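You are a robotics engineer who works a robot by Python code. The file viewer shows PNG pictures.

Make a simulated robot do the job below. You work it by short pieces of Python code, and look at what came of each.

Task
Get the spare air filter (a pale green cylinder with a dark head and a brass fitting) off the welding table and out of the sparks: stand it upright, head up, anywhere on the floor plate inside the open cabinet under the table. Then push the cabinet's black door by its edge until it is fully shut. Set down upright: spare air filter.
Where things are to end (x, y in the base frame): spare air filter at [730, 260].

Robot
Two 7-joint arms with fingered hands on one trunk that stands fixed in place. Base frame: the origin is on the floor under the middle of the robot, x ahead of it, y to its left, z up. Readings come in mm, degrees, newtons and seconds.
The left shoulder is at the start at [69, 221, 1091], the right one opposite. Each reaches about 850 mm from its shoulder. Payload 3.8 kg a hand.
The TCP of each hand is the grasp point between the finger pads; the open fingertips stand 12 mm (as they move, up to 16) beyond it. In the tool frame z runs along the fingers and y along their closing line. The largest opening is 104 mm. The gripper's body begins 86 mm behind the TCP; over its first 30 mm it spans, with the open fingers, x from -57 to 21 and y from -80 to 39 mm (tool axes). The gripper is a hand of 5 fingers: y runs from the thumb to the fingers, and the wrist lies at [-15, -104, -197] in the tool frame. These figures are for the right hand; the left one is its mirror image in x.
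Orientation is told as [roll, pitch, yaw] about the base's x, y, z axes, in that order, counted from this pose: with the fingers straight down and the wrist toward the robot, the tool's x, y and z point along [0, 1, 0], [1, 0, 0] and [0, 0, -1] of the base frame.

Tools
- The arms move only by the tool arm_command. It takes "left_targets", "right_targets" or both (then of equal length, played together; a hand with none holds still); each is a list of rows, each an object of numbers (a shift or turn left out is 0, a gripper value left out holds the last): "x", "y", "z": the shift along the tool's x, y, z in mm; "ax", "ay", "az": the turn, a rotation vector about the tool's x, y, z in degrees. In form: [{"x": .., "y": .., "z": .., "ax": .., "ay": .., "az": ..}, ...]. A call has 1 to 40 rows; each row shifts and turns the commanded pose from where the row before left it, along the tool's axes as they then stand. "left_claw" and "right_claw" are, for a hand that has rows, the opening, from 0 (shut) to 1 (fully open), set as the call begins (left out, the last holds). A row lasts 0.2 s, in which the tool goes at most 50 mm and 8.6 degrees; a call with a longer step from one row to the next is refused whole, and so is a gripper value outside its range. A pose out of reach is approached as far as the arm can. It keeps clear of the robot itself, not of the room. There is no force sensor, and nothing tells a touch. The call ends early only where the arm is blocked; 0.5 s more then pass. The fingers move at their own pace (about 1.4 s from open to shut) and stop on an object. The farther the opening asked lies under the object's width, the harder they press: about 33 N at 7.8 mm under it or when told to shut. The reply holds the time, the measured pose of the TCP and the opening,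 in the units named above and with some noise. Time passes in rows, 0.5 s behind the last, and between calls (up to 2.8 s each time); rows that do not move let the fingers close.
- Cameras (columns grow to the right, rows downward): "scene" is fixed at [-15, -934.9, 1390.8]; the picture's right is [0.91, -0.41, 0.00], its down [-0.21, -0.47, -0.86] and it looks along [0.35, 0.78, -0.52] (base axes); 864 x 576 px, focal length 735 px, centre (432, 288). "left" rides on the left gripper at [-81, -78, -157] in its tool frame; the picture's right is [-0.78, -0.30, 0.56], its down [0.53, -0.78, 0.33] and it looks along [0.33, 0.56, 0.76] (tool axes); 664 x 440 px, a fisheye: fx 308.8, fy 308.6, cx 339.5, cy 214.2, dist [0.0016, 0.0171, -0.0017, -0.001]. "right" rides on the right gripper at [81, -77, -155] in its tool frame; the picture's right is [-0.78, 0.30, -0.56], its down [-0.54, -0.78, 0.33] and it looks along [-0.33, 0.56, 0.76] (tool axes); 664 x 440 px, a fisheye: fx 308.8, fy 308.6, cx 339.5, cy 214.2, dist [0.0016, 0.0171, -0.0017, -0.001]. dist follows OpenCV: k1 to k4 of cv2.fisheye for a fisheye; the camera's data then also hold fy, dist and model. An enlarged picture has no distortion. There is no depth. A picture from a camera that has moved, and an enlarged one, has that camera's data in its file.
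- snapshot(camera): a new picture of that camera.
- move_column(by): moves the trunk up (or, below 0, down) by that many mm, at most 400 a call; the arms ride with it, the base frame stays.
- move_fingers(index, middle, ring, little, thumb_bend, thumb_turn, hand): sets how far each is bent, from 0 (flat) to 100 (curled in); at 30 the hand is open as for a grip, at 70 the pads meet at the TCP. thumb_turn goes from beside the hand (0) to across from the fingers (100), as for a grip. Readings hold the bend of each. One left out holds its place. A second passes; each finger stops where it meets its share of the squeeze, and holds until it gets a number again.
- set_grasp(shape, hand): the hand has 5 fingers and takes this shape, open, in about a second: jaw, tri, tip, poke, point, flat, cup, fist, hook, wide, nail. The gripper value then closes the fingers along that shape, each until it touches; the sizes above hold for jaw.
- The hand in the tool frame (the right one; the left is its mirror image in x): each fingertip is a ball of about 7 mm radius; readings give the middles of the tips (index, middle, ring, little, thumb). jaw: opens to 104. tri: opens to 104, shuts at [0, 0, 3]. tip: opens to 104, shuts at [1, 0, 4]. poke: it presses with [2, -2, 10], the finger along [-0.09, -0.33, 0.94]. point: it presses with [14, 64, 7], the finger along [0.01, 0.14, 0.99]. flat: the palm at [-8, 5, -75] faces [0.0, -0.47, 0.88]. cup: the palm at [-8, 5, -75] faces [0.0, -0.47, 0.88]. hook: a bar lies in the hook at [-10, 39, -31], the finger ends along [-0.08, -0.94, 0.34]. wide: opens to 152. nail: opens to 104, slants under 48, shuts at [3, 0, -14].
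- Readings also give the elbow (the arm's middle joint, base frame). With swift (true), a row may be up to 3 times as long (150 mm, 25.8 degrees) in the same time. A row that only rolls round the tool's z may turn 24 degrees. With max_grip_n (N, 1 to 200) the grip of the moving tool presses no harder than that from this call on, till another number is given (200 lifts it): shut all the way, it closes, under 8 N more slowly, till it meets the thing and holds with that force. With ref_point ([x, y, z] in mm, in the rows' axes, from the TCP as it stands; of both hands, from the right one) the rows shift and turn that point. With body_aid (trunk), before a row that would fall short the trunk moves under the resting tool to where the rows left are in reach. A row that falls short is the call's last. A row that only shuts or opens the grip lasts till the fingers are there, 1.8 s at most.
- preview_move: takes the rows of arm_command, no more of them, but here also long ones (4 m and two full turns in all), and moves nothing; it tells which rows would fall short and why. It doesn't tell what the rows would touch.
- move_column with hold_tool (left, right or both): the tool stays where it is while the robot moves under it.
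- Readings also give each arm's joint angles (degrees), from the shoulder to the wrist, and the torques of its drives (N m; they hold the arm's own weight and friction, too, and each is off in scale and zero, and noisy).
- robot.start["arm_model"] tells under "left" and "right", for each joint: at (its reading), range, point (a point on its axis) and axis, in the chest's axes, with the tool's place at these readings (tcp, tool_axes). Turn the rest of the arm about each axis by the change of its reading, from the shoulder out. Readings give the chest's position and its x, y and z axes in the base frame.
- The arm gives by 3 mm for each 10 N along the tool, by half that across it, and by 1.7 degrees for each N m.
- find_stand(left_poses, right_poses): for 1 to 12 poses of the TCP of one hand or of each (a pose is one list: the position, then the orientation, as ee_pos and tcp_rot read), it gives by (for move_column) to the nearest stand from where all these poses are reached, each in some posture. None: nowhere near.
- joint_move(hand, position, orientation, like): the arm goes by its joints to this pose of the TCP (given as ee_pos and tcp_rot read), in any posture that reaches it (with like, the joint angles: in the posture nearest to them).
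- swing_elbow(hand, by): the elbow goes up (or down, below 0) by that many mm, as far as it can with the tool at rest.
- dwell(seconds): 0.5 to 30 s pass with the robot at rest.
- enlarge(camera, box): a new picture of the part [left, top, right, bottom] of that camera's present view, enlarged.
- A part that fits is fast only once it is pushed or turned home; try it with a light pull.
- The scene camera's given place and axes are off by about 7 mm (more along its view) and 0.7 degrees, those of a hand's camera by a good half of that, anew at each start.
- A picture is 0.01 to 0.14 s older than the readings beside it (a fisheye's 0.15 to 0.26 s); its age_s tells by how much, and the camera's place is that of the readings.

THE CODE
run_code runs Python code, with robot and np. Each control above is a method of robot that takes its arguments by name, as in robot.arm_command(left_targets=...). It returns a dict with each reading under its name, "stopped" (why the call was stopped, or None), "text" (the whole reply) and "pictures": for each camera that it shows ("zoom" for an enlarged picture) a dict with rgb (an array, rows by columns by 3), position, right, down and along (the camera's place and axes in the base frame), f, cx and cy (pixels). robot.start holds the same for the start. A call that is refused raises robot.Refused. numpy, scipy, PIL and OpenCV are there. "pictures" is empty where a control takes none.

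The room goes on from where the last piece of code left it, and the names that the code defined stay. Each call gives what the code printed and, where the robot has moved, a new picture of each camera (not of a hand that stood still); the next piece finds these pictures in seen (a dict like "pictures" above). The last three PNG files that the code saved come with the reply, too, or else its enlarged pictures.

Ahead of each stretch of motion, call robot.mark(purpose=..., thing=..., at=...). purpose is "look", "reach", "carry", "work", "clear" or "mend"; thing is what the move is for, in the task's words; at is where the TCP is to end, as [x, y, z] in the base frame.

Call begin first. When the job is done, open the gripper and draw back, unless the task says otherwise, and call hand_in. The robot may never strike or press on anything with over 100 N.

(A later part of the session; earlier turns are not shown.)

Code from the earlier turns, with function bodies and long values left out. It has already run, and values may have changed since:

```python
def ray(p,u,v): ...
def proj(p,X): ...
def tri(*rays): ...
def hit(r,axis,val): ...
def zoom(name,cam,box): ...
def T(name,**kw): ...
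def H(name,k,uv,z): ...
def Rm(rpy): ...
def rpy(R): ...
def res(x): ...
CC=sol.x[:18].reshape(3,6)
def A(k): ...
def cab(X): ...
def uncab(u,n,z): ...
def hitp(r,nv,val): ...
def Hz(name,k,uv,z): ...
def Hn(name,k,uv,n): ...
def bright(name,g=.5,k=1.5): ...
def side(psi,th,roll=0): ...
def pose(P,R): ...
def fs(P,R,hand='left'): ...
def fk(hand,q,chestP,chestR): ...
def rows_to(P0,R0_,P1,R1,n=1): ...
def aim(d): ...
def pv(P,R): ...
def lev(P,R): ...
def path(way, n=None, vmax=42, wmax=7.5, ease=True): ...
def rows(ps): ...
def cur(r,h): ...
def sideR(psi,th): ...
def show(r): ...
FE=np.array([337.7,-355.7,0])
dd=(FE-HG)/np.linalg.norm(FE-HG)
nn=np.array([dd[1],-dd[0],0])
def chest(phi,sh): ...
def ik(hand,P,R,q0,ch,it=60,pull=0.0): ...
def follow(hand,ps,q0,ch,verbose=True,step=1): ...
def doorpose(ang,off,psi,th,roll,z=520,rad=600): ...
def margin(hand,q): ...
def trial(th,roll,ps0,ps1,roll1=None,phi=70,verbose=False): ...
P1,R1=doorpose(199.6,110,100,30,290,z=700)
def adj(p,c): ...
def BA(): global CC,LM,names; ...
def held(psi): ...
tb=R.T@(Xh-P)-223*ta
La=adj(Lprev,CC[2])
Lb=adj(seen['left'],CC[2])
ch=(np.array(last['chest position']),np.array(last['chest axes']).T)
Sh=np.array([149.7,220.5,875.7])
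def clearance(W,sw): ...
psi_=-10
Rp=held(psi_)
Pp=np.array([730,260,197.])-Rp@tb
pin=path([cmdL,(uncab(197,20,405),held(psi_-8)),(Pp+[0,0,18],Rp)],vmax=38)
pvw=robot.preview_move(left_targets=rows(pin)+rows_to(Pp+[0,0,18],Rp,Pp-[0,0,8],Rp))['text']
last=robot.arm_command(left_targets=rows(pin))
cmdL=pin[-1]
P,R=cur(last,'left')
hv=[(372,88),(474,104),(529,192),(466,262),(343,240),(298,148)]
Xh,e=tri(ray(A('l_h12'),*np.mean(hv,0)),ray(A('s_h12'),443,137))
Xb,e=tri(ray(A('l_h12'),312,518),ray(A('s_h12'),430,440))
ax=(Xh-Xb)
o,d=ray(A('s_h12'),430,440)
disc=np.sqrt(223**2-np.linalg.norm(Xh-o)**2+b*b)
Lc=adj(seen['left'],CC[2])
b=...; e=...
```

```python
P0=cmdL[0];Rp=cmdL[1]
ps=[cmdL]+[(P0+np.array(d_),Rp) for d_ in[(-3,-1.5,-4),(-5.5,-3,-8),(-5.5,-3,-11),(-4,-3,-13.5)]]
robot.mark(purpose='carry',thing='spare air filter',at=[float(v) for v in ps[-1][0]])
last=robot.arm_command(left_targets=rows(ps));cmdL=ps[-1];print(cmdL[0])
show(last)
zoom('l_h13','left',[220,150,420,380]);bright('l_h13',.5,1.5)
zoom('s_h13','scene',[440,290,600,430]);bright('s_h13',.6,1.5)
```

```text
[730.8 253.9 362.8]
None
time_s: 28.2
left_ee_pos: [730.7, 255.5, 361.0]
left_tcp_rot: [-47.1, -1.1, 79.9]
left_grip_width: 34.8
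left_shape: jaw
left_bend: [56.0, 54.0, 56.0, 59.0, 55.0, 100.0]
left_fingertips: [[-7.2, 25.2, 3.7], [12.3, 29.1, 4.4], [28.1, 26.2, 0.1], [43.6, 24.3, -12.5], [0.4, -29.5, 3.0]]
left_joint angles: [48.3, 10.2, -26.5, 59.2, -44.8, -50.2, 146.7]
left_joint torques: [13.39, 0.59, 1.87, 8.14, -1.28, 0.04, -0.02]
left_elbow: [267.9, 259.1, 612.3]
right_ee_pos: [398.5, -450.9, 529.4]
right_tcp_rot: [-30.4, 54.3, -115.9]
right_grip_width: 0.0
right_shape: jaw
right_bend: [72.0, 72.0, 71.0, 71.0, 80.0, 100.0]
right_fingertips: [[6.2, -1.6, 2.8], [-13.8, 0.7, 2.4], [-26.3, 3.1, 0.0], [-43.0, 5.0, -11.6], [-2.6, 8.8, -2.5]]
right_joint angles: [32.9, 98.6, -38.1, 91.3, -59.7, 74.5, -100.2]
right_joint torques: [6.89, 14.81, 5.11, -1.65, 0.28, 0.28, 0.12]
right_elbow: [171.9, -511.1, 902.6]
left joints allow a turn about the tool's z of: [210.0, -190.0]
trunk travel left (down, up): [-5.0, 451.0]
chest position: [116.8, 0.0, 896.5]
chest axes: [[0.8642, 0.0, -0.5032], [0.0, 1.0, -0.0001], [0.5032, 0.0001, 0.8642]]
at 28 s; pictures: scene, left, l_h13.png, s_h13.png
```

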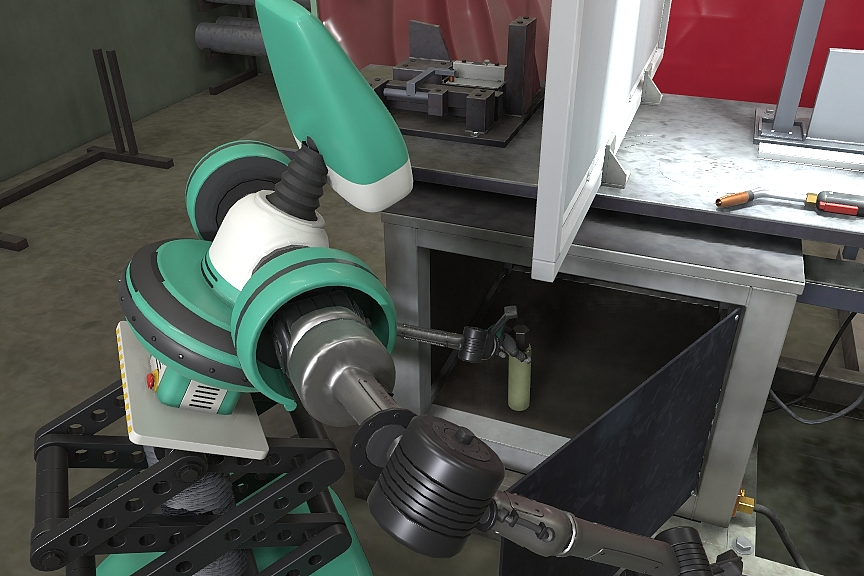

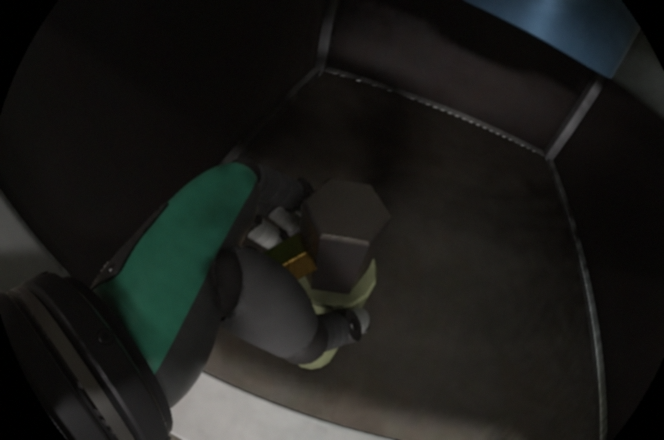

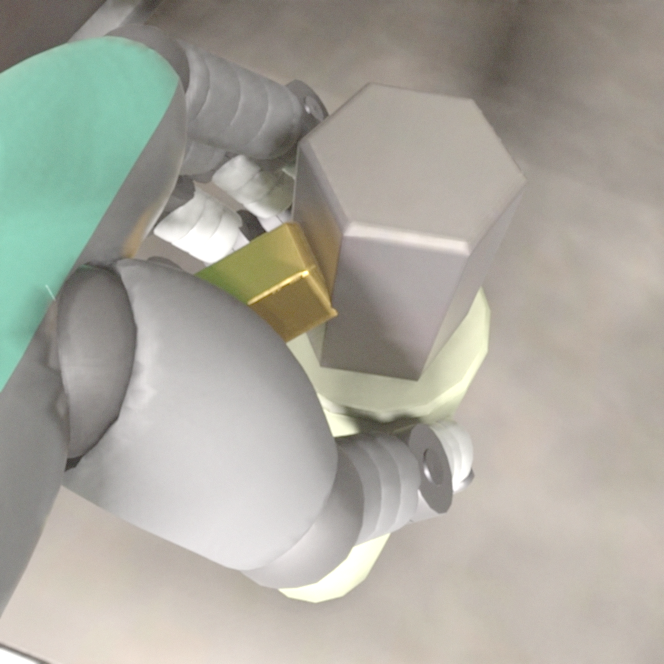

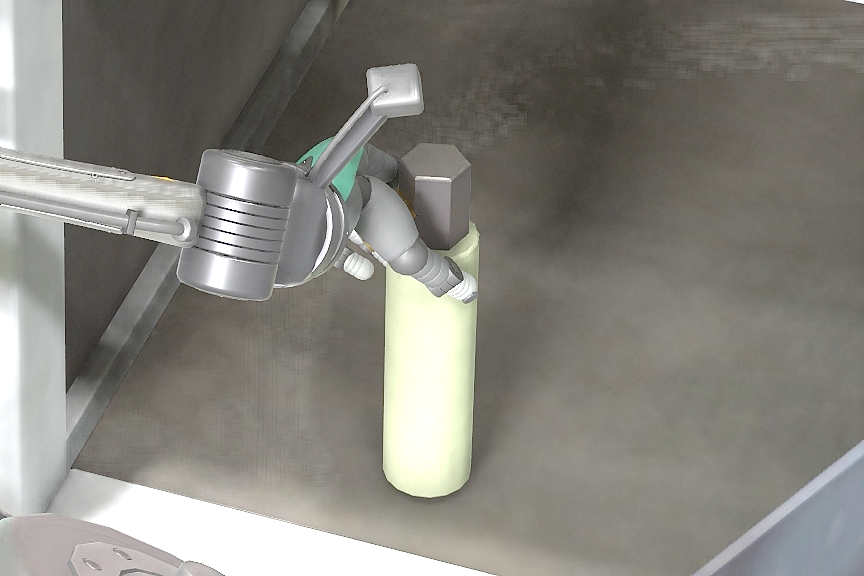

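```python
P0=cmdL[0]
ps=[cmdL]+[(P0+np.array(d_),Rp) for d_ in[(1,0,-2),(2,0,-4)]]
last=robot.arm_command(left_targets=rows(ps));cmdL=ps[-1];print(cmdL[0])
for k in('left_ee_pos','left_tcp_rot','left_joint torques','left_grip_width','left_fingertips'): print(k,last[k])
zoom('l_h14','left',[220,150,420,380]);bright('l_h14',.5,1.5)
zoom('s_h14','scene',[440,290,600,430]);bright('s_h14',.6,1.5)
```

```text
[732.8 253.9 358.8]
left_ee_pos [731.4, 255.4, 358.9]
left_tcp_rot [-47.1, -1.2, 79.9]
left_joint torques [12.11, 0.15, 1.26, 6.74, -0.92, 0.1, -0.04]
left_grip_width 34.8
left_fingertips [[-7.2, 25.2, 3.7], [12.3, 29.1, 4.4], [28.1, 26.2, 0.1], [43.6, 24.3, -12.5], [0.4, -29.5, 3.0]]
at 29 s; pictures: scene, l_h14.png, s_h14.png
```

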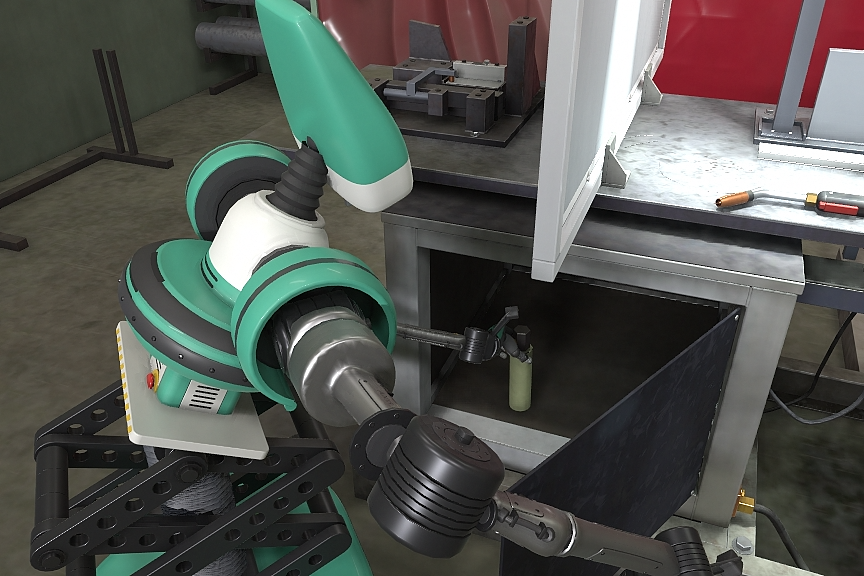

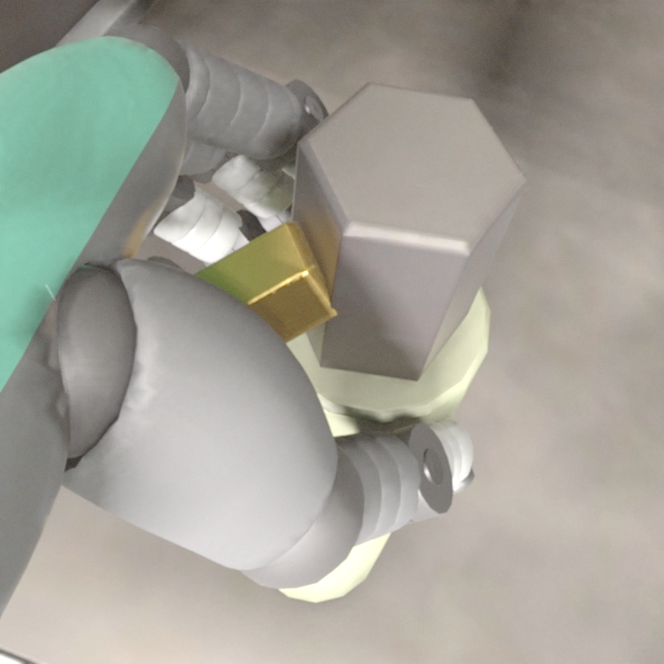

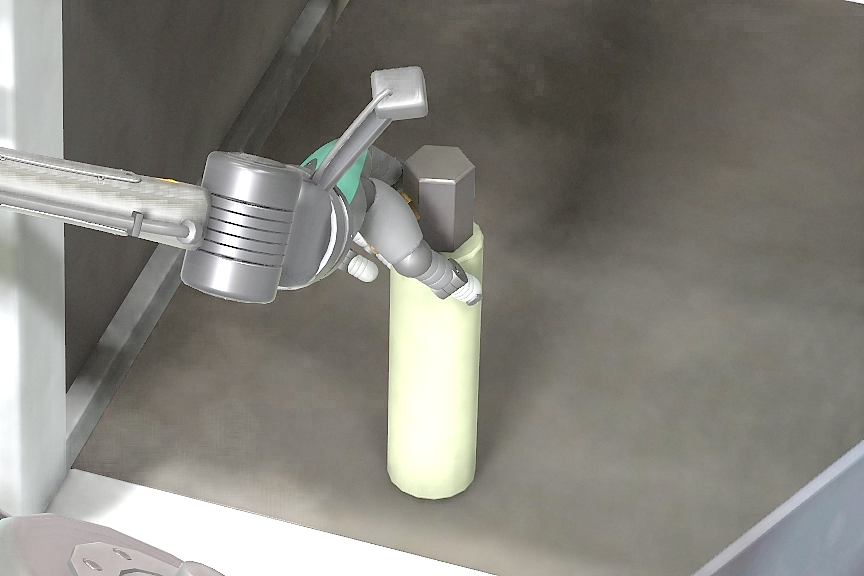

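```python
P0=cmdL[0];B1=P0-95*Rp[:,2]
ps=[cmdL]*5+path([cmdL,(B1,Rp)],vmax=28)[1:]
robot.mark(purpose='clear',thing='spare air filter',at=[float(v) for v in B1])
last=robot.arm_command(left_targets=rows(ps),left_claw=0.88);cmdL=ps[-1];print(cmdL[0],cab(B1))
show(last)
zoom('l_h15','left',[280,200,480,400]);bright('l_h15',.5,1.5)
zoom('s_h15','scene',[440,290,600,430]);bright('s_h15',.6,1.5)
```

```text
[664.1 264.9 423.4] [143.2 107.7 423.4]
None
time_s: 32.5
left_ee_pos: [664.6, 266.1, 420.1]
left_tcp_rot: [-47.0, -1.2, 79.9]
left_grip_width: 92.5
left_shape: jaw
left_bend: [35.0, 34.0, 35.0, 36.0, 35.0, 98.0]
left_fingertips: [[-5.7, 53.4, 4.7], [10.7, 53.2, 3.0], [28.2, 53.5, 0.1], [43.2, 51.1, -16.0], [0.6, -54.0, 2.6]]
left_joint angles: [32.6, 18.4, -23.3, 90.2, -37.6, -61.0, 135.9]
left_joint torques: [8.16, 2.1, 2.17, 6.42, -0.96, 0.2, -0.1]
left_elbow: [187.8, 304.8, 595.9]
right_ee_pos: [398.2, -451.0, 529.5]
right_tcp_rot: [-30.4, 54.3, -116.0]
right_grip_width: 0.0
right_shape: jaw
right_bend: [72.0, 72.0, 71.0, 71.0, 80.0, 100.0]
right_fingertips: [[6.2, -1.6, 2.8], [-13.8, 0.7, 2.4], [-26.3, 3.1, 0.0], [-43.0, 5.0, -11.6], [-2.6, 8.8, -2.5]]
right_joint angles: [32.9, 98.5, -38.1, 91.3, -59.8, 74.6, -100.2]
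right_joint torques: [6.91, 15.02, 5.16, -1.6, 0.29, 0.24, 0.13]
right_elbow: [171.9, -511.1, 902.6]
left joints allow a turn about the tool's z of: [160.0, -220.0]
trunk travel left (down, up): [-5.0, 451.0]
chest position: [115.6, 0.3, 897.5]
chest axes: [[0.8647, 0.0, -0.5023], [0.0, 1.0, 0.0001], [0.5023, -0.0001, 0.8647]]
at 33 s; pictures: scene, left, l_h15.png, s_h15.png
```

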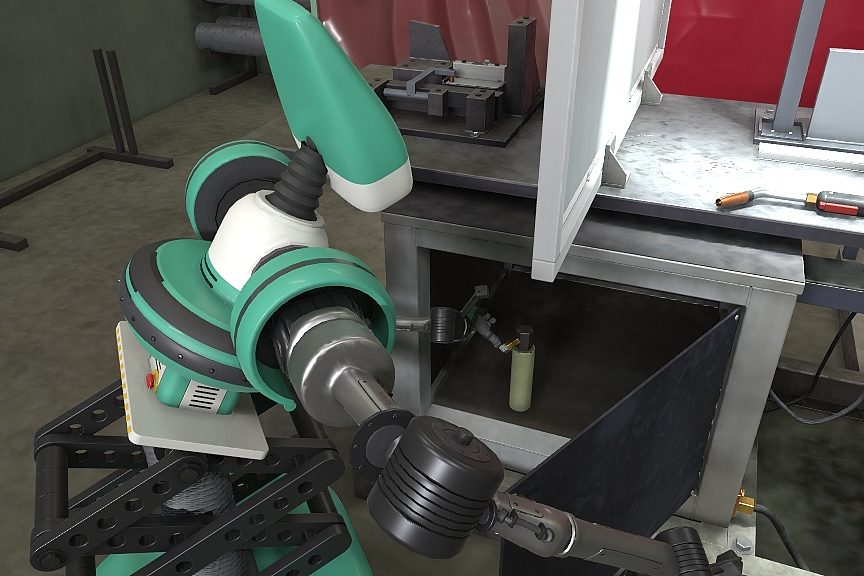

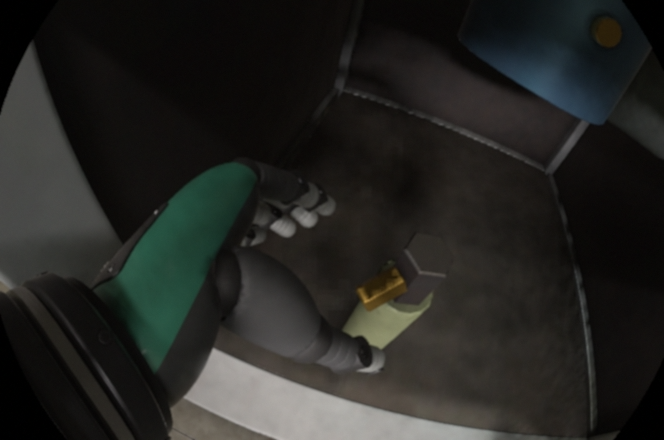

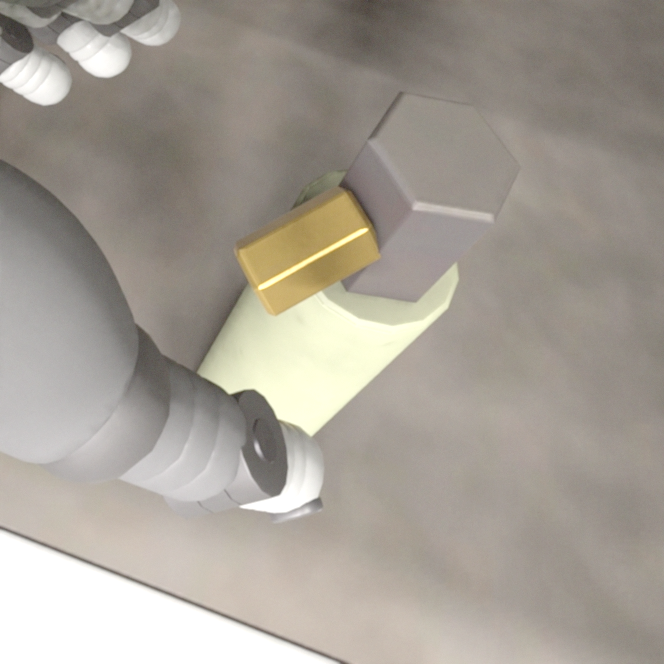

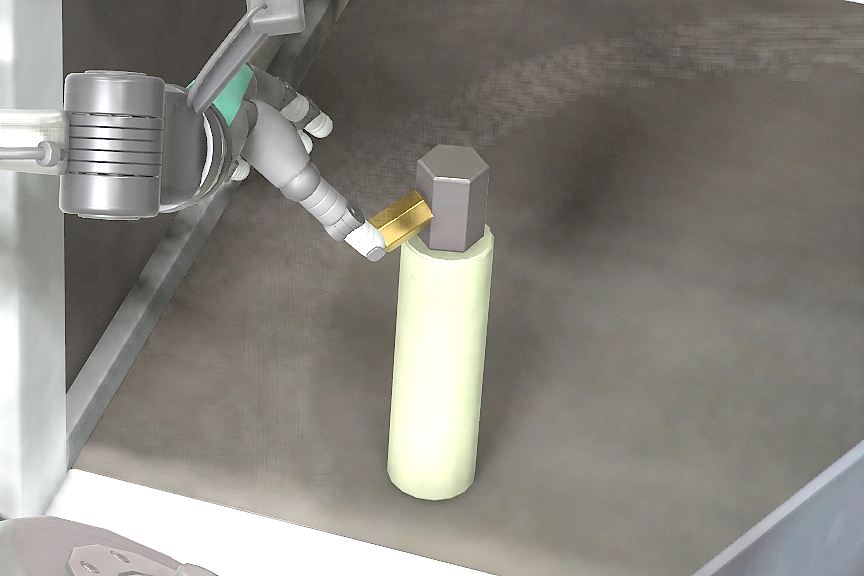

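```python
hv=[(401,91),(471,103),(521,168),(494,219),(417,205),(368,141)]
Xh,e=tri(ray(A('l_h15'),*np.mean(hv,0)),ray(A('s_h15'),453,163));print('head',Xh,e)
Hz('foot','s_h15',(431,469),198)
print('brass',tri(ray(A('l_h15'),257,289),ray(A('s_h15'),378,228)))
ch=(np.array(last['chest position']),np.array(last['chest axes']).T)
way=[cmdL,(uncab(150,-20,435),side(-14,48)),(uncab(50,-120,430),side(-22,62)),(uncab(-100,-125,425),side(-28,72)),(np.array([305,420,425.]),side(-30,75))]
po=path(way,vmax=44)
print(len(po),robot.preview_move(left_targets=rows(po))['text'][:200])
follow('left',po,last['left_joint angles'],ch,step=2)
boxL=np.array([[x,y,z] for x in(-24,58) for y in(-68,72) for z in(-129,-40,11)])
def postdist(X):
    c=np.array([cab(x) for x in X]);return np.hypot(np.maximum(0,np.maximum(c[:,0],-81-c[:,0])),np.maximum(0,np.maximum(-c[:,1],c[:,1]-75))).min()
tipsL=np.array(last['left_fingertips'])
print([round(postdist(boxL@R_.T+P_)) for P_,R_ in po])
print([round(np.linalg.norm(tipsL@R_.T+P_-[690,262,388],axis=1).min()) for P_,R_ in po[:6]])
Ss=adj(seen['scene'],CC[0])
for uv in[(335,467),(335,527)]:
    for y in(-110,-150): print(hit(ray(Ss,*uv),1,y))
zoom('r_e','right',[170,120,400,440]);bright('r_e',.5,1.6)
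```

```text
head [735.6 256.1 417.9] [0.7 0.7]
foot [733.4 252.3 198. ] cab [201.1 147.9 198. ]
brass (array([686.2, 252.8, 388.7]), array([1., 1.]))
17 every row is in reach
left fingertips at the last pose, as now bent (base frame): [[337.0, 464.0, 422.0], [322.0, 472.0, 417.0], [307.0, 481.0, 417.0], [290.0, 488.0, 428.0], [278.0, 374.0, 421.0]]
0 [664. 265. 423.] [ 31.  15. -20.  90. -40. -59. 133.] 0.0 el [184. 289. 594.] wr [493. 187. 545.]
2 [643. 225. 429.] [ 27.   9. -19.  95. -44. -61. 129.] 0.0 el [164. 257. 587.] wr [474. 150. 554.]
4 [585. 170. 435.] [ 19.   5. -23. 105. -49. -66. 125.] 0.0 el [119. 234. 586.] wr [420. 103. 570.]
6 [503. 170. 433.] [  6.   8. -24. 118. -47. -69. 116.] 0.0 el [ 54. 249. 602.] wr [352. 109. 586.]
8 [422. 172. 429.] [ -7.  11. -25. 128. -48. -71. 110.] 0.0 el [ -4. 265. 631.] wr [288. 116. 599.]
10 [357. 221. 426.] [-21.  19. -18. 136. -44. -67. 108.] 0.0 el [-52. 306. 682.] wr [236. 165. 605.]
12 [321. 294. 425.] [-34.  25.  -3. 139. -33. -58. 107.] 0.0 el [-76. 345. 737.] wr [208. 237. 609.]
14 [307. 375. 425.] [-42.  27.  14. 136. -19. -47. 103.] 0.0 el [-86. 362. 774.] wr [197. 317. 611.]
16 [305. 420. 425.] [-43.  26.  23. 133.  -9. -41.  94.] 0.0 el [-89. 358. 776.] wr [196. 362. 612.]
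[14, 2, 7, 13, 22, 33, 37, 53, 63, 63, 63, 55, 51, 70, 100, 123, 133]
[66, 59, 53, 72, 106, 139]
[ 176.1 -110.   548.8]
[ 166.9 -150.   589.6]
[ 165.8 -110.   415.9]
[ 157.1 -150.   463.2]
at 33 s; pictures: scene, r_e.png
```

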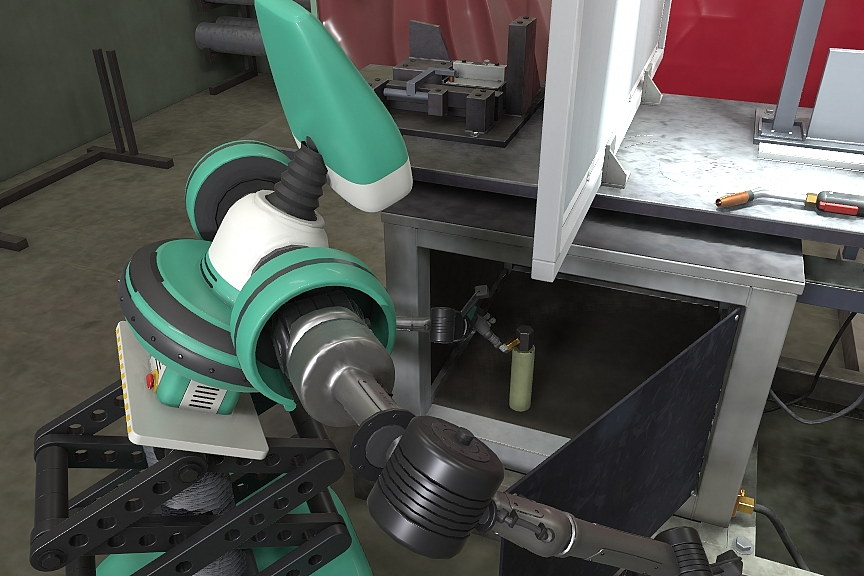

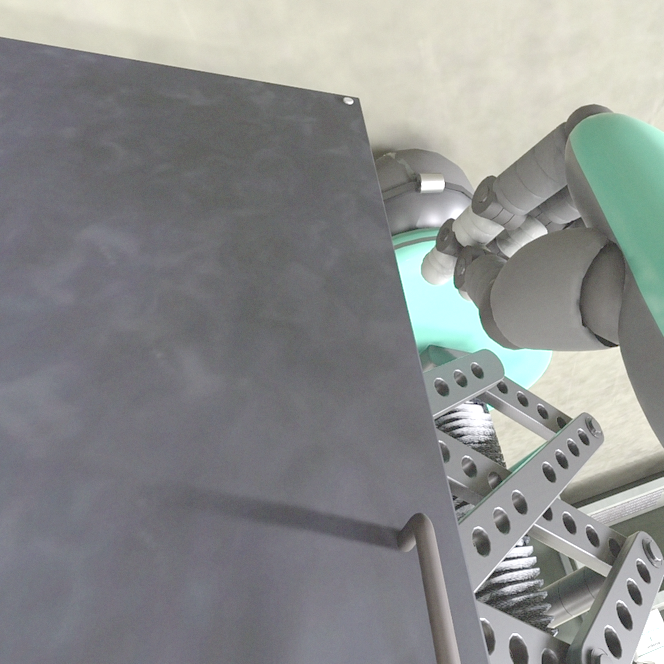

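```python
way=[cmdL,(uncab(172,0,435),side(-14,47)),(uncab(90,-115,420),side(-38,60)),(uncab(-80,-125,405),side(-58,72)),(np.array([315,420,400.]),side(-60,75))]
po=path(way,vmax=44)
print(len(po),robot.preview_move(left_targets=rows(po))['text'][:200])
follow('left',po,last['left_joint angles'],ch,step=2)
boxL=np.array([[x,y,z] for x in(-24,58) for y,z in[(-68,11),(72,11),(72,-40),(45,-90),(39,-116),(-80,-116)]])
print([round(postdist(boxL@R_.T+P_)) for P_,R_ in po])
print([round(np.linalg.norm(tipsL@R_.T+P_-[690,255,388],axis=1).min()) for P_,R_ in po[:6]])
print('wrist',[round(postdist([P_+R_@np.array([15,-104,-197])])) for P_,R_ in po])
# door edge from the right camera + scene/first estimate
Ar=A('r_e')
for nm,uv in[('bottom corner',(358,98)),('edge mid',(425,380)),('edge hi',(480,620)),('handle root',(404,540))]:
    o,d=ray(Ar,*uv);X=o+d*((FE-4*nn-o)@nn)/(d@nn);print(nm,X,'from edge',(FE-X)@dd)
print(tri(ray(Ar,404,540),ray(A('s_h'),381,362)))
print(tri(ray(Ar,358,98),ray(A('r_d'),206,472)))
```

```text
18 every row is in reach
left fingertips at the last pose, as now bent (base frame): [[363.0, 442.0, 396.0], [355.0, 456.0, 392.0], [346.0, 471.0, 391.0], [335.0, 486.0, 403.0], [268.0, 393.0, 396.0]]
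0 [664. 265. 423.] [ 31.  15. -20.  90. -40. -59. 133.] 0.0 el [184. 289. 594.] wr [493. 187. 545.]
2 [649. 223. 430.] [ 29.   8. -19.  94. -44. -61. 129.] 0.0 el [170. 254. 587.] wr [480. 148. 555.]
4 [596. 164. 435.] [ 21.   5. -23. 103. -47. -66. 123.] 0.0 el [129. 235. 585.] wr [430. 102. 571.]
6 [521. 149. 427.] [  9.  11. -25. 116. -41. -63. 112.] 0.0 el [ 69. 266. 599.] wr [361. 115. 579.]
8 [457. 146. 419.] [ -1.  19. -25. 124. -36. -60. 102.] 0.0 el [ 28. 306. 625.] wr [307. 137. 584.]
10 [390. 188. 411.] [-15.  32. -19. 132. -30. -53.  98.] 0.0 el [ -9. 369. 680.] wr [253. 192. 587.]
12 [343. 254. 405.] [-32.  44.  -5. 134. -27. -43. 100.] 0.0 el [-24. 421. 751.] wr [214. 263. 588.]
14 [323. 334. 402.] [-45.  46.  12. 130. -21. -29.  99.] 0.0 el [-36. 434. 799.] wr [198. 341. 587.]
16 [315. 406. 400.] [-51.  46.  24. 123. -10. -18.  93.] 0.0 el [-39. 438. 820.] wr [192. 410. 586.]
17 [315. 420. 400.] [-51.  46.  25. 121.  -6. -16.  89.] 0.0 el [-39. 439. 821.] wr [192. 425. 587.]
[19, 26, 38, 50, 56, 53, 45, 48, 56, 62, 61, 56, 54, 40, 31, 55, 78, 88]
[64, 63, 52, 65, 96, 127]
wrist [103, 115, 142, 176, 196, 205, 215, 225, 235, 238, 235, 233, 231, 228, 231, 238, 246, 249]
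bottom corner [ 339.  -359.5  213.5] from edge -0.006796588810817541
edge mid [ 337.4 -360.1  519. ] from edge -1.7945067372174186
edge hi [ 337.6 -360.   621.1] from edge -1.5374672023030886
handle root [ 362.  -351.3  589.5] from edge 24.340550737345588
(array([ 362.8, -353.7,  589.3]), array([1.2, 1.2]))
(array([ 337.2, -355.3,  205.2]), array([1.7, 1.7]))
at 33 s; pictures: scene
```

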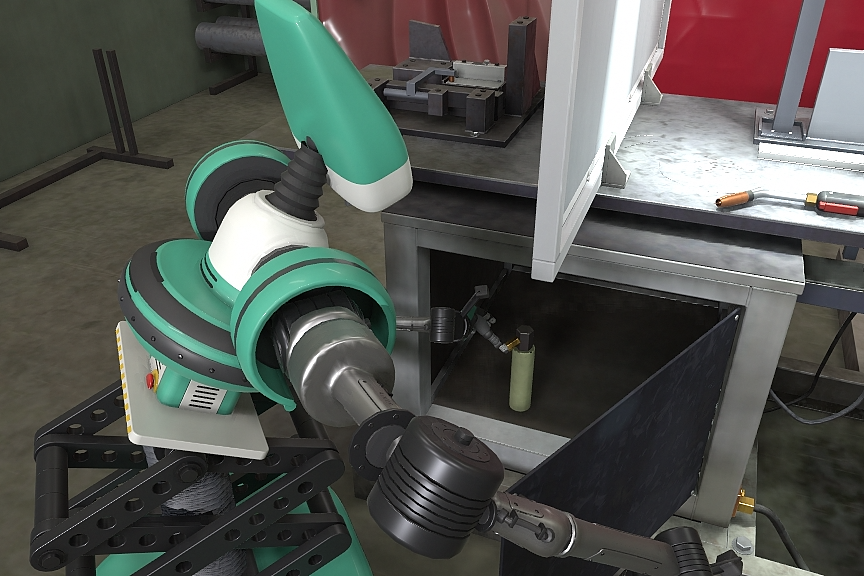

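```python
way=[cmdL,(uncab(172,0,435),side(-14,47)),(uncab(90,-115,420),side(-38,60)),(uncab(-80,-137,400),side(-58,72)),(np.array([300,410,395.]),side(-60,75))]
po=path(way,vmax=44)
pvw=robot.preview_move(left_targets=rows(po))['text'];print(pvw[:100]);assert pvw.startswith('every')
print([round(postdist(boxL@R_.T+P_)) for P_,R_ in po])
robot.mark(purpose='clear',thing='spare air filter',at=[float(v) for v in po[-1][0]])
last=robot.arm_command(left_targets=rows(po));cmdL=po[-1]
show(last)
if last['stopped'] is None:
    robot.mark(purpose='reach',thing="cabinet's black door",at=[363,-358,470])
    last=robot.set_grasp(shape='poke',hand='right')
    for k in('right_ee_pos','right_tcp_rot','right_fingertips','right_bend','right_shape'): print(k,last[k])
zoom('s_h16','scene',[440,290,600,430]);bright('s_h16',.6,1.5)
```

```text
every row is in reach
left fingertips at the last pose, as now bent (base frame): [[348.0, 432.0, 39
[19, 26, 38, 50, 56, 54, 45, 48, 57, 65, 67, 64, 64, 55, 46, 60, 82, 92]
None
time_s: 36.6
left_ee_pos: [300.5, 412.9, 394.1]
left_tcp_rot: [-15.0, 0.1, 30.0]
left_grip_width: 92.5
left_shape: jaw
left_bend: [35.0, 34.0, 35.0, 36.0, 35.0, 98.0]
left_fingertips: [[-5.7, 53.4, 4.7], [10.7, 53.2, 3.0], [28.2, 53.5, 0.1], [43.2, 51.1, -16.0], [0.6, -54.0, 2.6]]
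left_joint angles: [-10.0, 96.4, -48.0, 117.0, -50.8, -46.4, 172.8]
left_joint torques: [1.56, 8.92, 1.22, 1.51, -0.23, -0.82, -0.14]
left_elbow: [166.0, 512.6, 896.9]
right_ee_pos: [398.5, -450.9, 529.0]
right_tcp_rot: [-30.6, 54.5, -116.0]
right_grip_width: 0.0
right_shape: jaw
right_bend: [72.0, 72.0, 71.0, 71.0, 80.0, 100.0]
right_fingertips: [[6.2, -1.6, 2.8], [-13.8, 0.7, 2.4], [-26.3, 3.1, 0.0], [-43.0, 5.0, -11.6], [-2.6, 8.8, -2.5]]
right_joint angles: [13.3, 93.8, -20.0, 87.4, -63.0, 75.2, -99.8]
right_joint torques: [7.73, 14.75, 5.07, -1.26, 0.35, 0.18, 0.14]
right_elbow: [168.8, -514.9, 899.7]
left joints allow a turn about the tool's z of: [10.0, -80.0]
trunk travel left (down, up): [-5.0, 451.0]
chest position: [105.3, -0.3, 917.6]
chest axes: [[0.8827, -0.0001, -0.47], [0.0001, 1.0, 0.0], [0.47, -0.0001, 0.8827]]
right_ee_pos [398.8, -450.8, 529.5]
right_tcp_rot [-30.4, 54.3, -116.0]
right_fingertips [[2.6, 0.5, 3.0], [-8.7, -4.5, -41.7], [-25.1, -5.6, -52.1], [-38.2, -9.1, -56.3], [13.2, 0.7, -36.3]]
right_bend [71.0, 90.0, 93.0, 93.0, 100.0, 91.0]
right_shape poke
at 38 s; pictures: scene, left, s_h16.png
```

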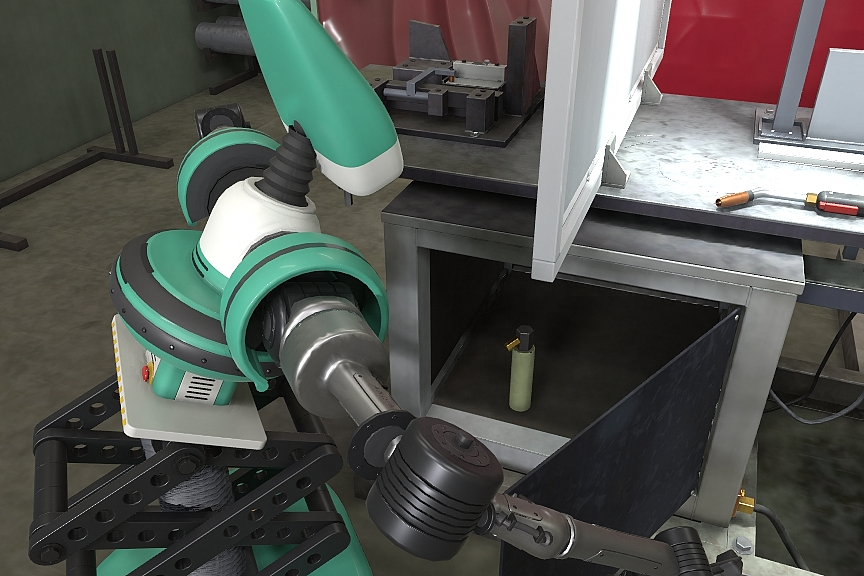

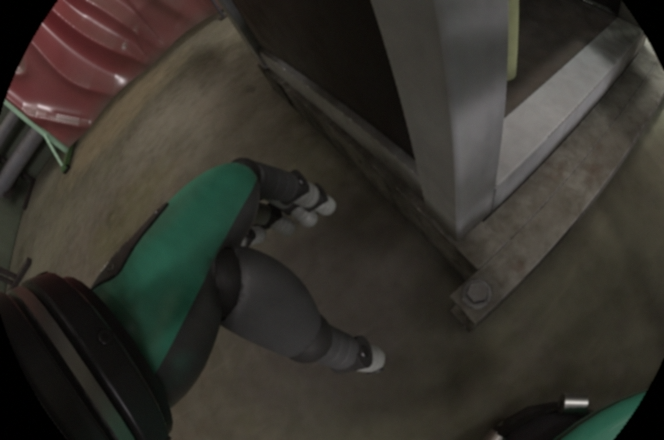

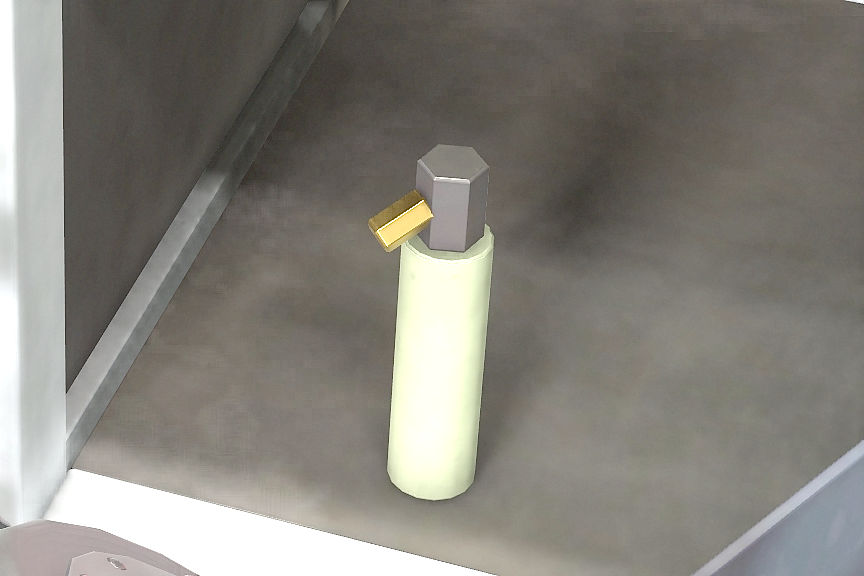

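```python
cmdR=(P1-[0,0,170],R1)
HG2=uncab(625,1,0);tipc=np.array([2.6,.5,3.])
v0=FE-HG2;A0=np.degrees(np.arctan2(v0[1],v0[0]))%360;print(A0,np.linalg.norm(v0))
def push(ang,off=10.,z=475,rad=603):
    f=(A0-ang)/(A0-135)
    a=np.radians(ang);d=np.array([np.cos(a),np.sin(a),0]);n=np.array([d[1],-d[0],0])
    R_=side(102+(57-102)*f,28,288)
    return HG2+rad*d-off*n+[0,0,z]-R_@tipc,R_
ch=(np.array(last['chest position']),np.array(last['chest axes']).T)
app=path([cmdR,push(A0,35)],vmax=34,ease=False)
steps=[1.0,1.6,2.2]+[2.8]*17+[2.4,2.0,1.6,1.2,0.8]
angs=A0-np.cumsum(steps);print(angs[-1])
pd=app+[push(A0,18),push(A0,7+2)]+[push(a) for a in angs]
print(len(pd),max(np.linalg.norm(a[0]-b[0]) for a,b in zip(pd,pd[1:])))
print(robot.preview_move(right_targets=rows(pd+[push(135,0)]))['text'])
follow('right',pd+[push(135,0)],last['right_joint angles'],ch,step=3)
# how far other hand parts stay behind the door's face
for ang in(A0,167,135):
    P_,R_=push(ang);a=np.radians(ang);n=np.array([np.sin(a),-np.cos(a),0])
    print([(nm,round((P_+R_@np.array(t)-HG2)@n),round((P_+R_@np.array(t))[2])) for nm,t in[('mid',[-8,20,-20]),('little',[-50,20,-35]),('thumb',[13,-20,-36]),('thumbbase',[5,-55,-75]),('cam',[81,-77,-155]),('wrist',[-15,-104,-197])]])
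```

```text
199.06740673604548 625.8882671690018
138.6674067360455
31 29.906879513506116
every row is in reach
right fingertips at the last pose, as now bent (base frame): [[502.0, 275.0, 473.0], [475.0, 250.0, 501.0], [460.0, 253.0, 513.0], [449.0, 258.0, 520.0], [490.0, 240.0, 489.0]]
0 [ 398. -450.  530.] [  13.   93.  -19.   87.  -64.   76. -100.] 0.0 el [ 169. -514.  899.] wr [ 440. -564.  718.]
3 [ 369. -384.  478.] [ 11.  89. -23.  97. -69.  66. -96.] 0.0 el [ 162. -513.  875.] wr [ 413. -503.  662.]
6 [ 357. -350.  478.] [  9.  92. -25. 104. -68.  60. -91.] 0.0 el [ 166. -514.  890.] wr [ 399. -470.  662.]
9 [ 338. -283.  478.] [  7.  95. -27. 116. -73.  50. -76.] 0.0 el [ 169. -514.  898.] wr [ 371. -406.  662.]
12 [ 325. -196.  478.] [  7.  84. -27. 128. -95.  51. -49.] 0.0 el [ 149. -510.  847.] wr [ 345. -321.  662.]
15 [ 325. -107.  478.] [  16.   65.  -36.  133. -116.   62.  -27.] 0.0 el [ 136. -479.  759.] wr [ 332. -233.  662.]
18 [338. -19. 478.] [  28.   48.  -49.  131. -132.   69.  -10.] 0.0 el [ 158. -424.  687.] wr [ 332. -146.  662.]
21 [364.  65. 478.] [  41.   34.  -63.  122. -140.   72.    6.] 0.0 el [ 212. -361.  651.] wr [345. -60. 662.]
24 [402. 146. 478.] [  56.   20.  -75.  109. -141.   69.   21.] 0.0 el [ 281. -294.  652.] wr [370.  23. 662.]
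27 [443. 209. 478.] [  70.    8.  -84.   93. -136.   62.   32.] 0.0 el [ 338. -233.  682.] wr [400.  90. 662.]
30 [467. 239. 478.] [  78.    1.  -91.   84. -130.   56.   37.] 0.0 el [ 366. -199.  712.] wr [419. 122. 662.]
31 [500. 275. 478.] [  81.   -8.  -91.   70. -126.   53.   35.] 0.0 el [ 369. -153.  728.] wr [447. 160. 662.]
[('mid', -35, 472), ('little', -37, 491), ('thumb', -39, 508), ('thumbbase', -56, 558), ('cam', -138, 593), ('wrist', -138, 661)]
[('mid', -38, 472), ('little', -47, 491), ('thumb', -36, 508), ('thumbbase', -54, 558), ('cam', -122, 593), ('wrist', -137, 661)]
[('mid', -40, 472), ('little', -56, 491), ('thumb', -33, 508), ('thumbbase', -49, 558), ('cam', -103, 593), ('wrist', -131, 661)]
at 38 s; pictures: scene
```

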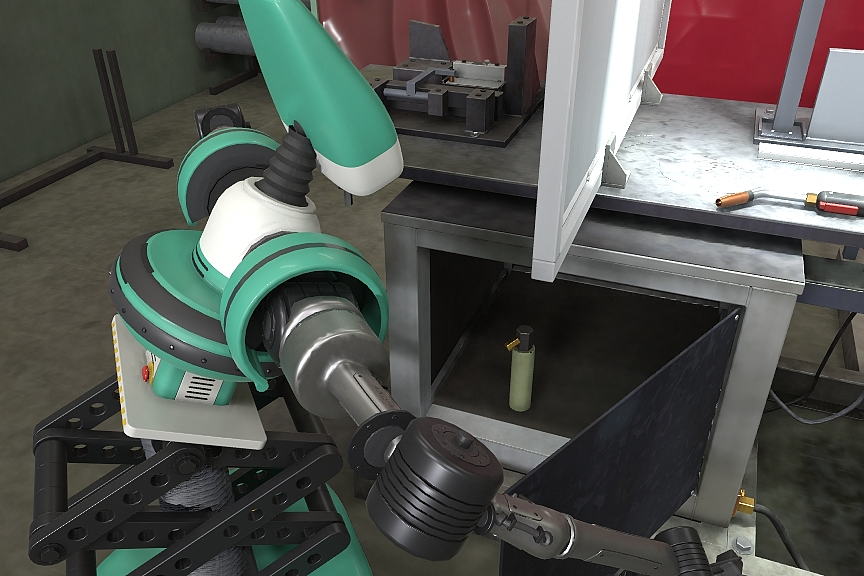

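```python
robot.mark(purpose='reach',thing="cabinet's black door",at=[float(v) for v in push(A0)[0]])
robot.mark(purpose='work',thing="cabinet's black door",at=[float(v) for v in push(135)[0]])
last=robot.arm_command(right_targets=rows(pd));cmdR=pd[-1];print(cmdR[0])
show(last)
zoom('r_f','right',[200,120,440,440]);bright('r_f',.6,1.4)
zoom('s_d2','scene',[370,200,790,520])
```

```text
[466.8 238.9 477.5]
None
time_s: 44.7
left_ee_pos: [301.1, 412.9, 393.2]
left_tcp_rot: [-14.9, -0.1, 30.0]
left_grip_width: 92.5
left_shape: jaw
left_bend: [35.0, 34.0, 35.0, 36.0, 35.0, 98.0]
left_fingertips: [[-5.7, 53.4, 4.7], [10.7, 53.2, 3.0], [28.2, 53.5, 0.1], [43.2, 51.1, -16.0], [0.6, -54.0, 2.6]]
left_joint angles: [-10.1, 96.8, -48.0, 117.3, -50.7, -46.8, 172.9]
left_joint torques: [2.27, 8.47, 0.76, 1.64, -0.34, -0.75, -0.05]
left_elbow: [166.7, 513.5, 895.0]
right_ee_pos: [465.3, 237.2, 476.8]
right_tcp_rot: [-29.8, 57.1, -154.8]
right_grip_width: 0.0
right_shape: poke
right_bend: [71.0, 93.0, 95.0, 96.0, 100.0, 100.0]
right_fingertips: [[2.0, 0.7, 3.0], [-8.0, -3.9, -46.8], [-25.3, -7.2, -55.4], [-37.3, -8.8, -62.2], [5.3, -3.0, -41.0]]
right_joint angles: [62.1, -0.3, -74.2, 84.5, -143.0, 66.5, 25.6]
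right_joint torques: [10.22, -7.61, 3.63, 5.78, 0.06, -0.6, 0.1]
right_elbow: [311.1, -190.2, 661.6]
right joints allow a turn about the tool's z of: [90.0, -90.0]
trunk travel left (down, up): [-21.0, 435.0]
chest position: [107.6, 0.7, 916.4]
chest axes: [[0.882, -0.0001, -0.4713], [0.0, 1.0, -0.0001], [0.4713, 0.0001, 0.882]]
at 45 s; pictures: scene, right, r_f.png, s_d2.png
```

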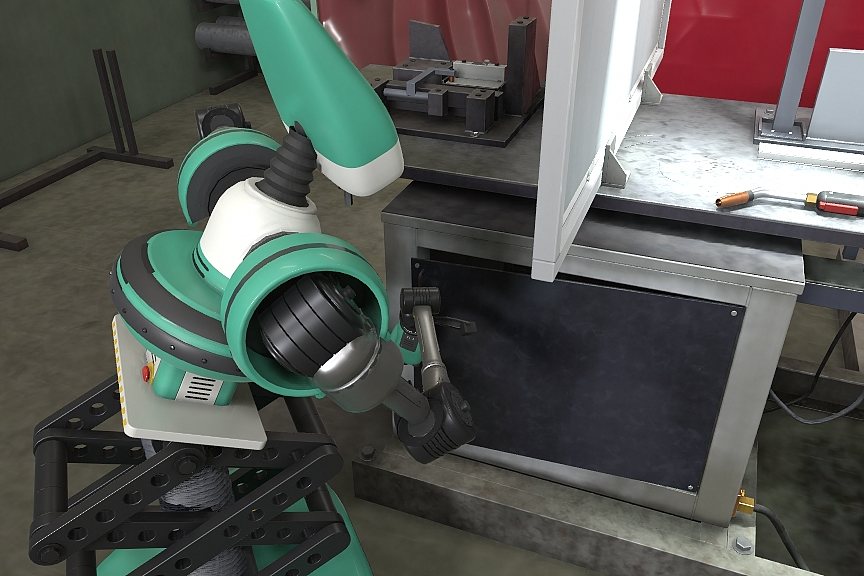

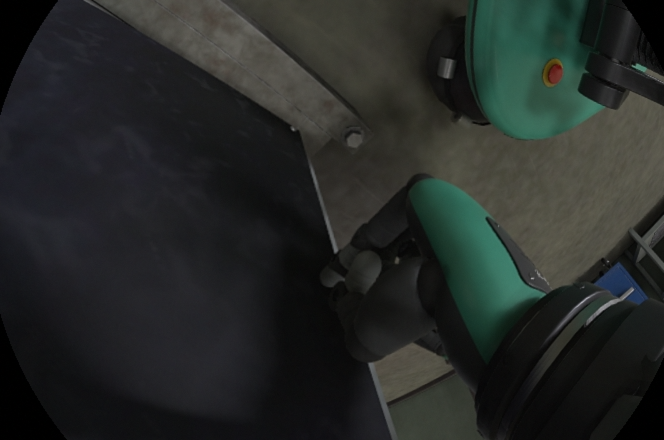

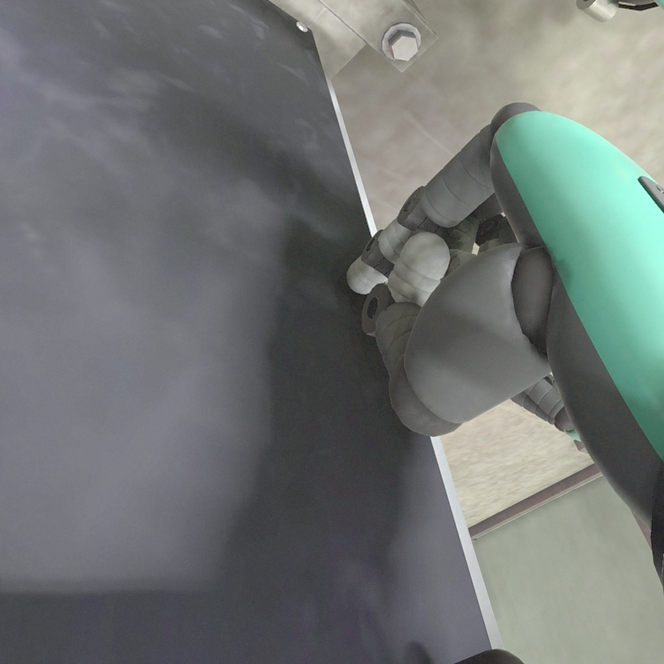

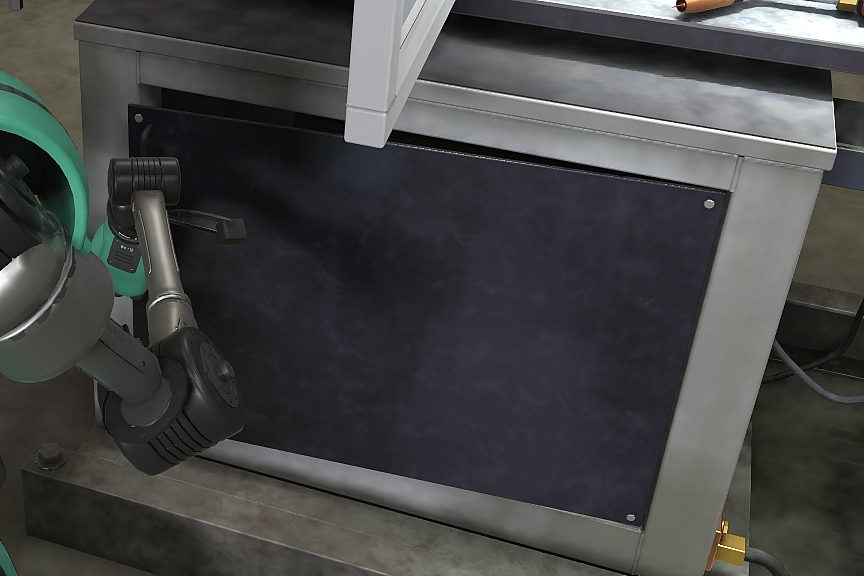

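```python
zoom('s_d3','scene',[385,220,481,284]);bright('s_d3',.7,1.3)
zoom('s_d4','scene',[690,275,786,339]);bright('s_d4',.7,1.3)
Hz('free top','s_d2',(128,104),665.2);Hz('hinge top','s_d2',(725,192),665.2)
Hn('hinge top','s_d2',(725,192),0)
P,R=cur(last,'right');print('ball',cab(P+R@tipc))
X=hit(ray(A('r_f'),313,31),2,205);print('door bottom corner',cab(X))
print('bolt',cab(hit(ray(A('r_f'),405,43),2,138.6)))
```

```text
free top [460.8 265.6 665.2] cab [ -1.  -35.5 665.2]
hinge top [ 935.8 -143.7  665.2] cab [624.3  11.  665.2]
hinge top [ 927.3 -150.7  671.6] cab [623.3  -0.  671.6]
ball [ 24.  -49.8 474.3]
door bottom corner [ -3.4 -39.5 205. ]
bolt [-109.9  -72.9  138.6]
at 45 s; pictures: s_d3.png, s_d4.png
```

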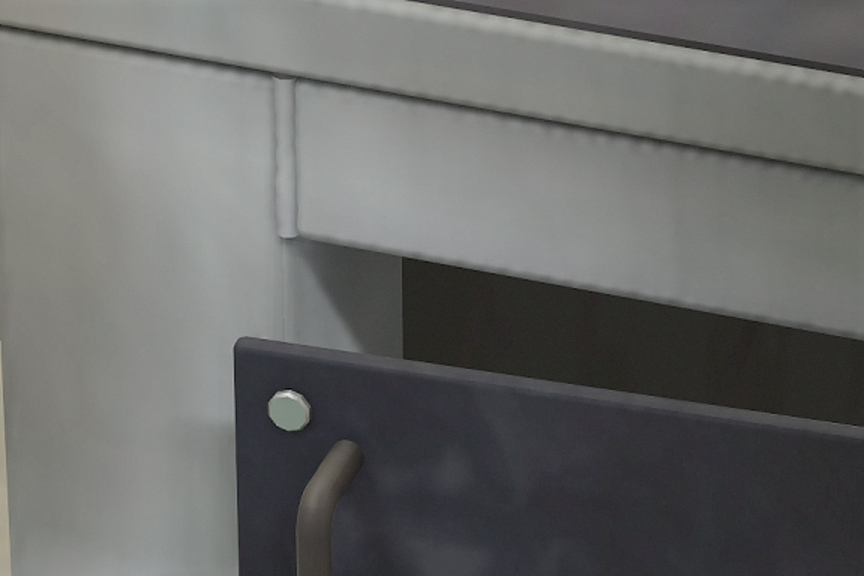

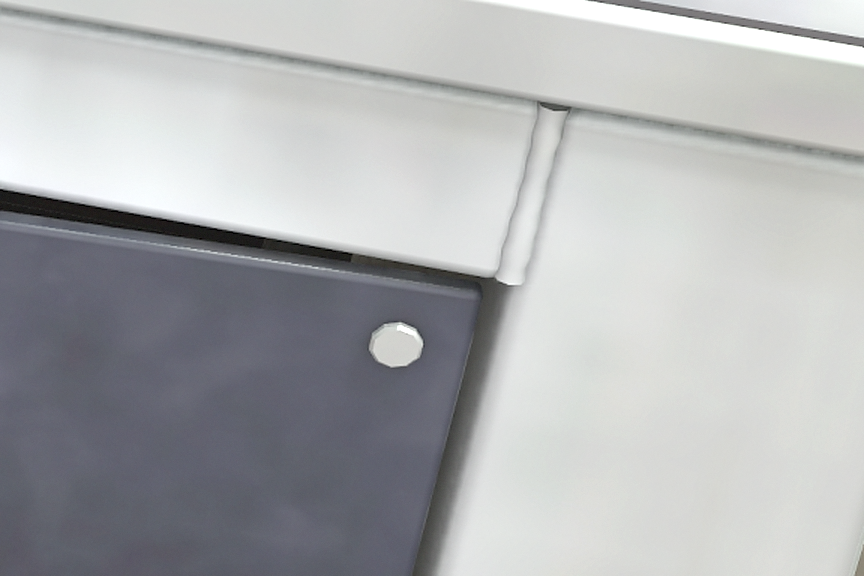

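```python
a0=angs[-1]
pe=[cmdR]+[push(a0-np.degrees(d_/603)) for d_ in np.cumsum([12,13,11,7,4])]
print(cab(pe[-1][0]+pe[-1][1]@tipc))
robot.mark(purpose='work',thing="cabinet's black door",at=[float(v) for v in pe[-1][0]])
last=robot.arm_command(right_targets=rows(pe));cmdR=pe[-1];print(cmdR[0])
for k in('stopped','right_ee_pos','right_tcp_rot','right_fingertips','right_joint angles','right_joint torques','chest position'): print(k,last[k])
P,R=cur(last,'right');print('ball',cab(P+R@np.array(last['right_fingertips'][0])))
zoom('r_g','right',[200,100,440,440]);bright('r_g',.6,1.4)
zoom('s_d5','scene',[385,220,481,284]);bright('s_d5',.7,1.3)
zoom('s_d6','scene',[370,200,790,520])
```

```text
[ 21.9  -0.6 475. ]
[498.6 273.7 477.5]
stopped None
right_ee_pos [498.0, 272.4, 476.5]
right_tcp_rot [-29.3, 57.2, -157.6]
right_fingertips [[2.0, 0.7, 3.0], [-8.0, -3.9, -46.8], [-25.3, -7.2, -55.4], [-37.3, -8.8, -62.2], [5.3, -3.0, -41.0]]
right_joint angles [73.0, -7.6, -82.2, 70.7, -135.0, 58.9, 31.4]
right_joint torques [12.26, -8.32, 5.02, 4.45, -0.14, -1.14, 0.05]
chest position [105.6, -0.1, 919.1]
ball [ 21.8  -2.1 474. ]
at 46 s; pictures: scene, right, r_g.png, s_d5.png, s_d6.png
```

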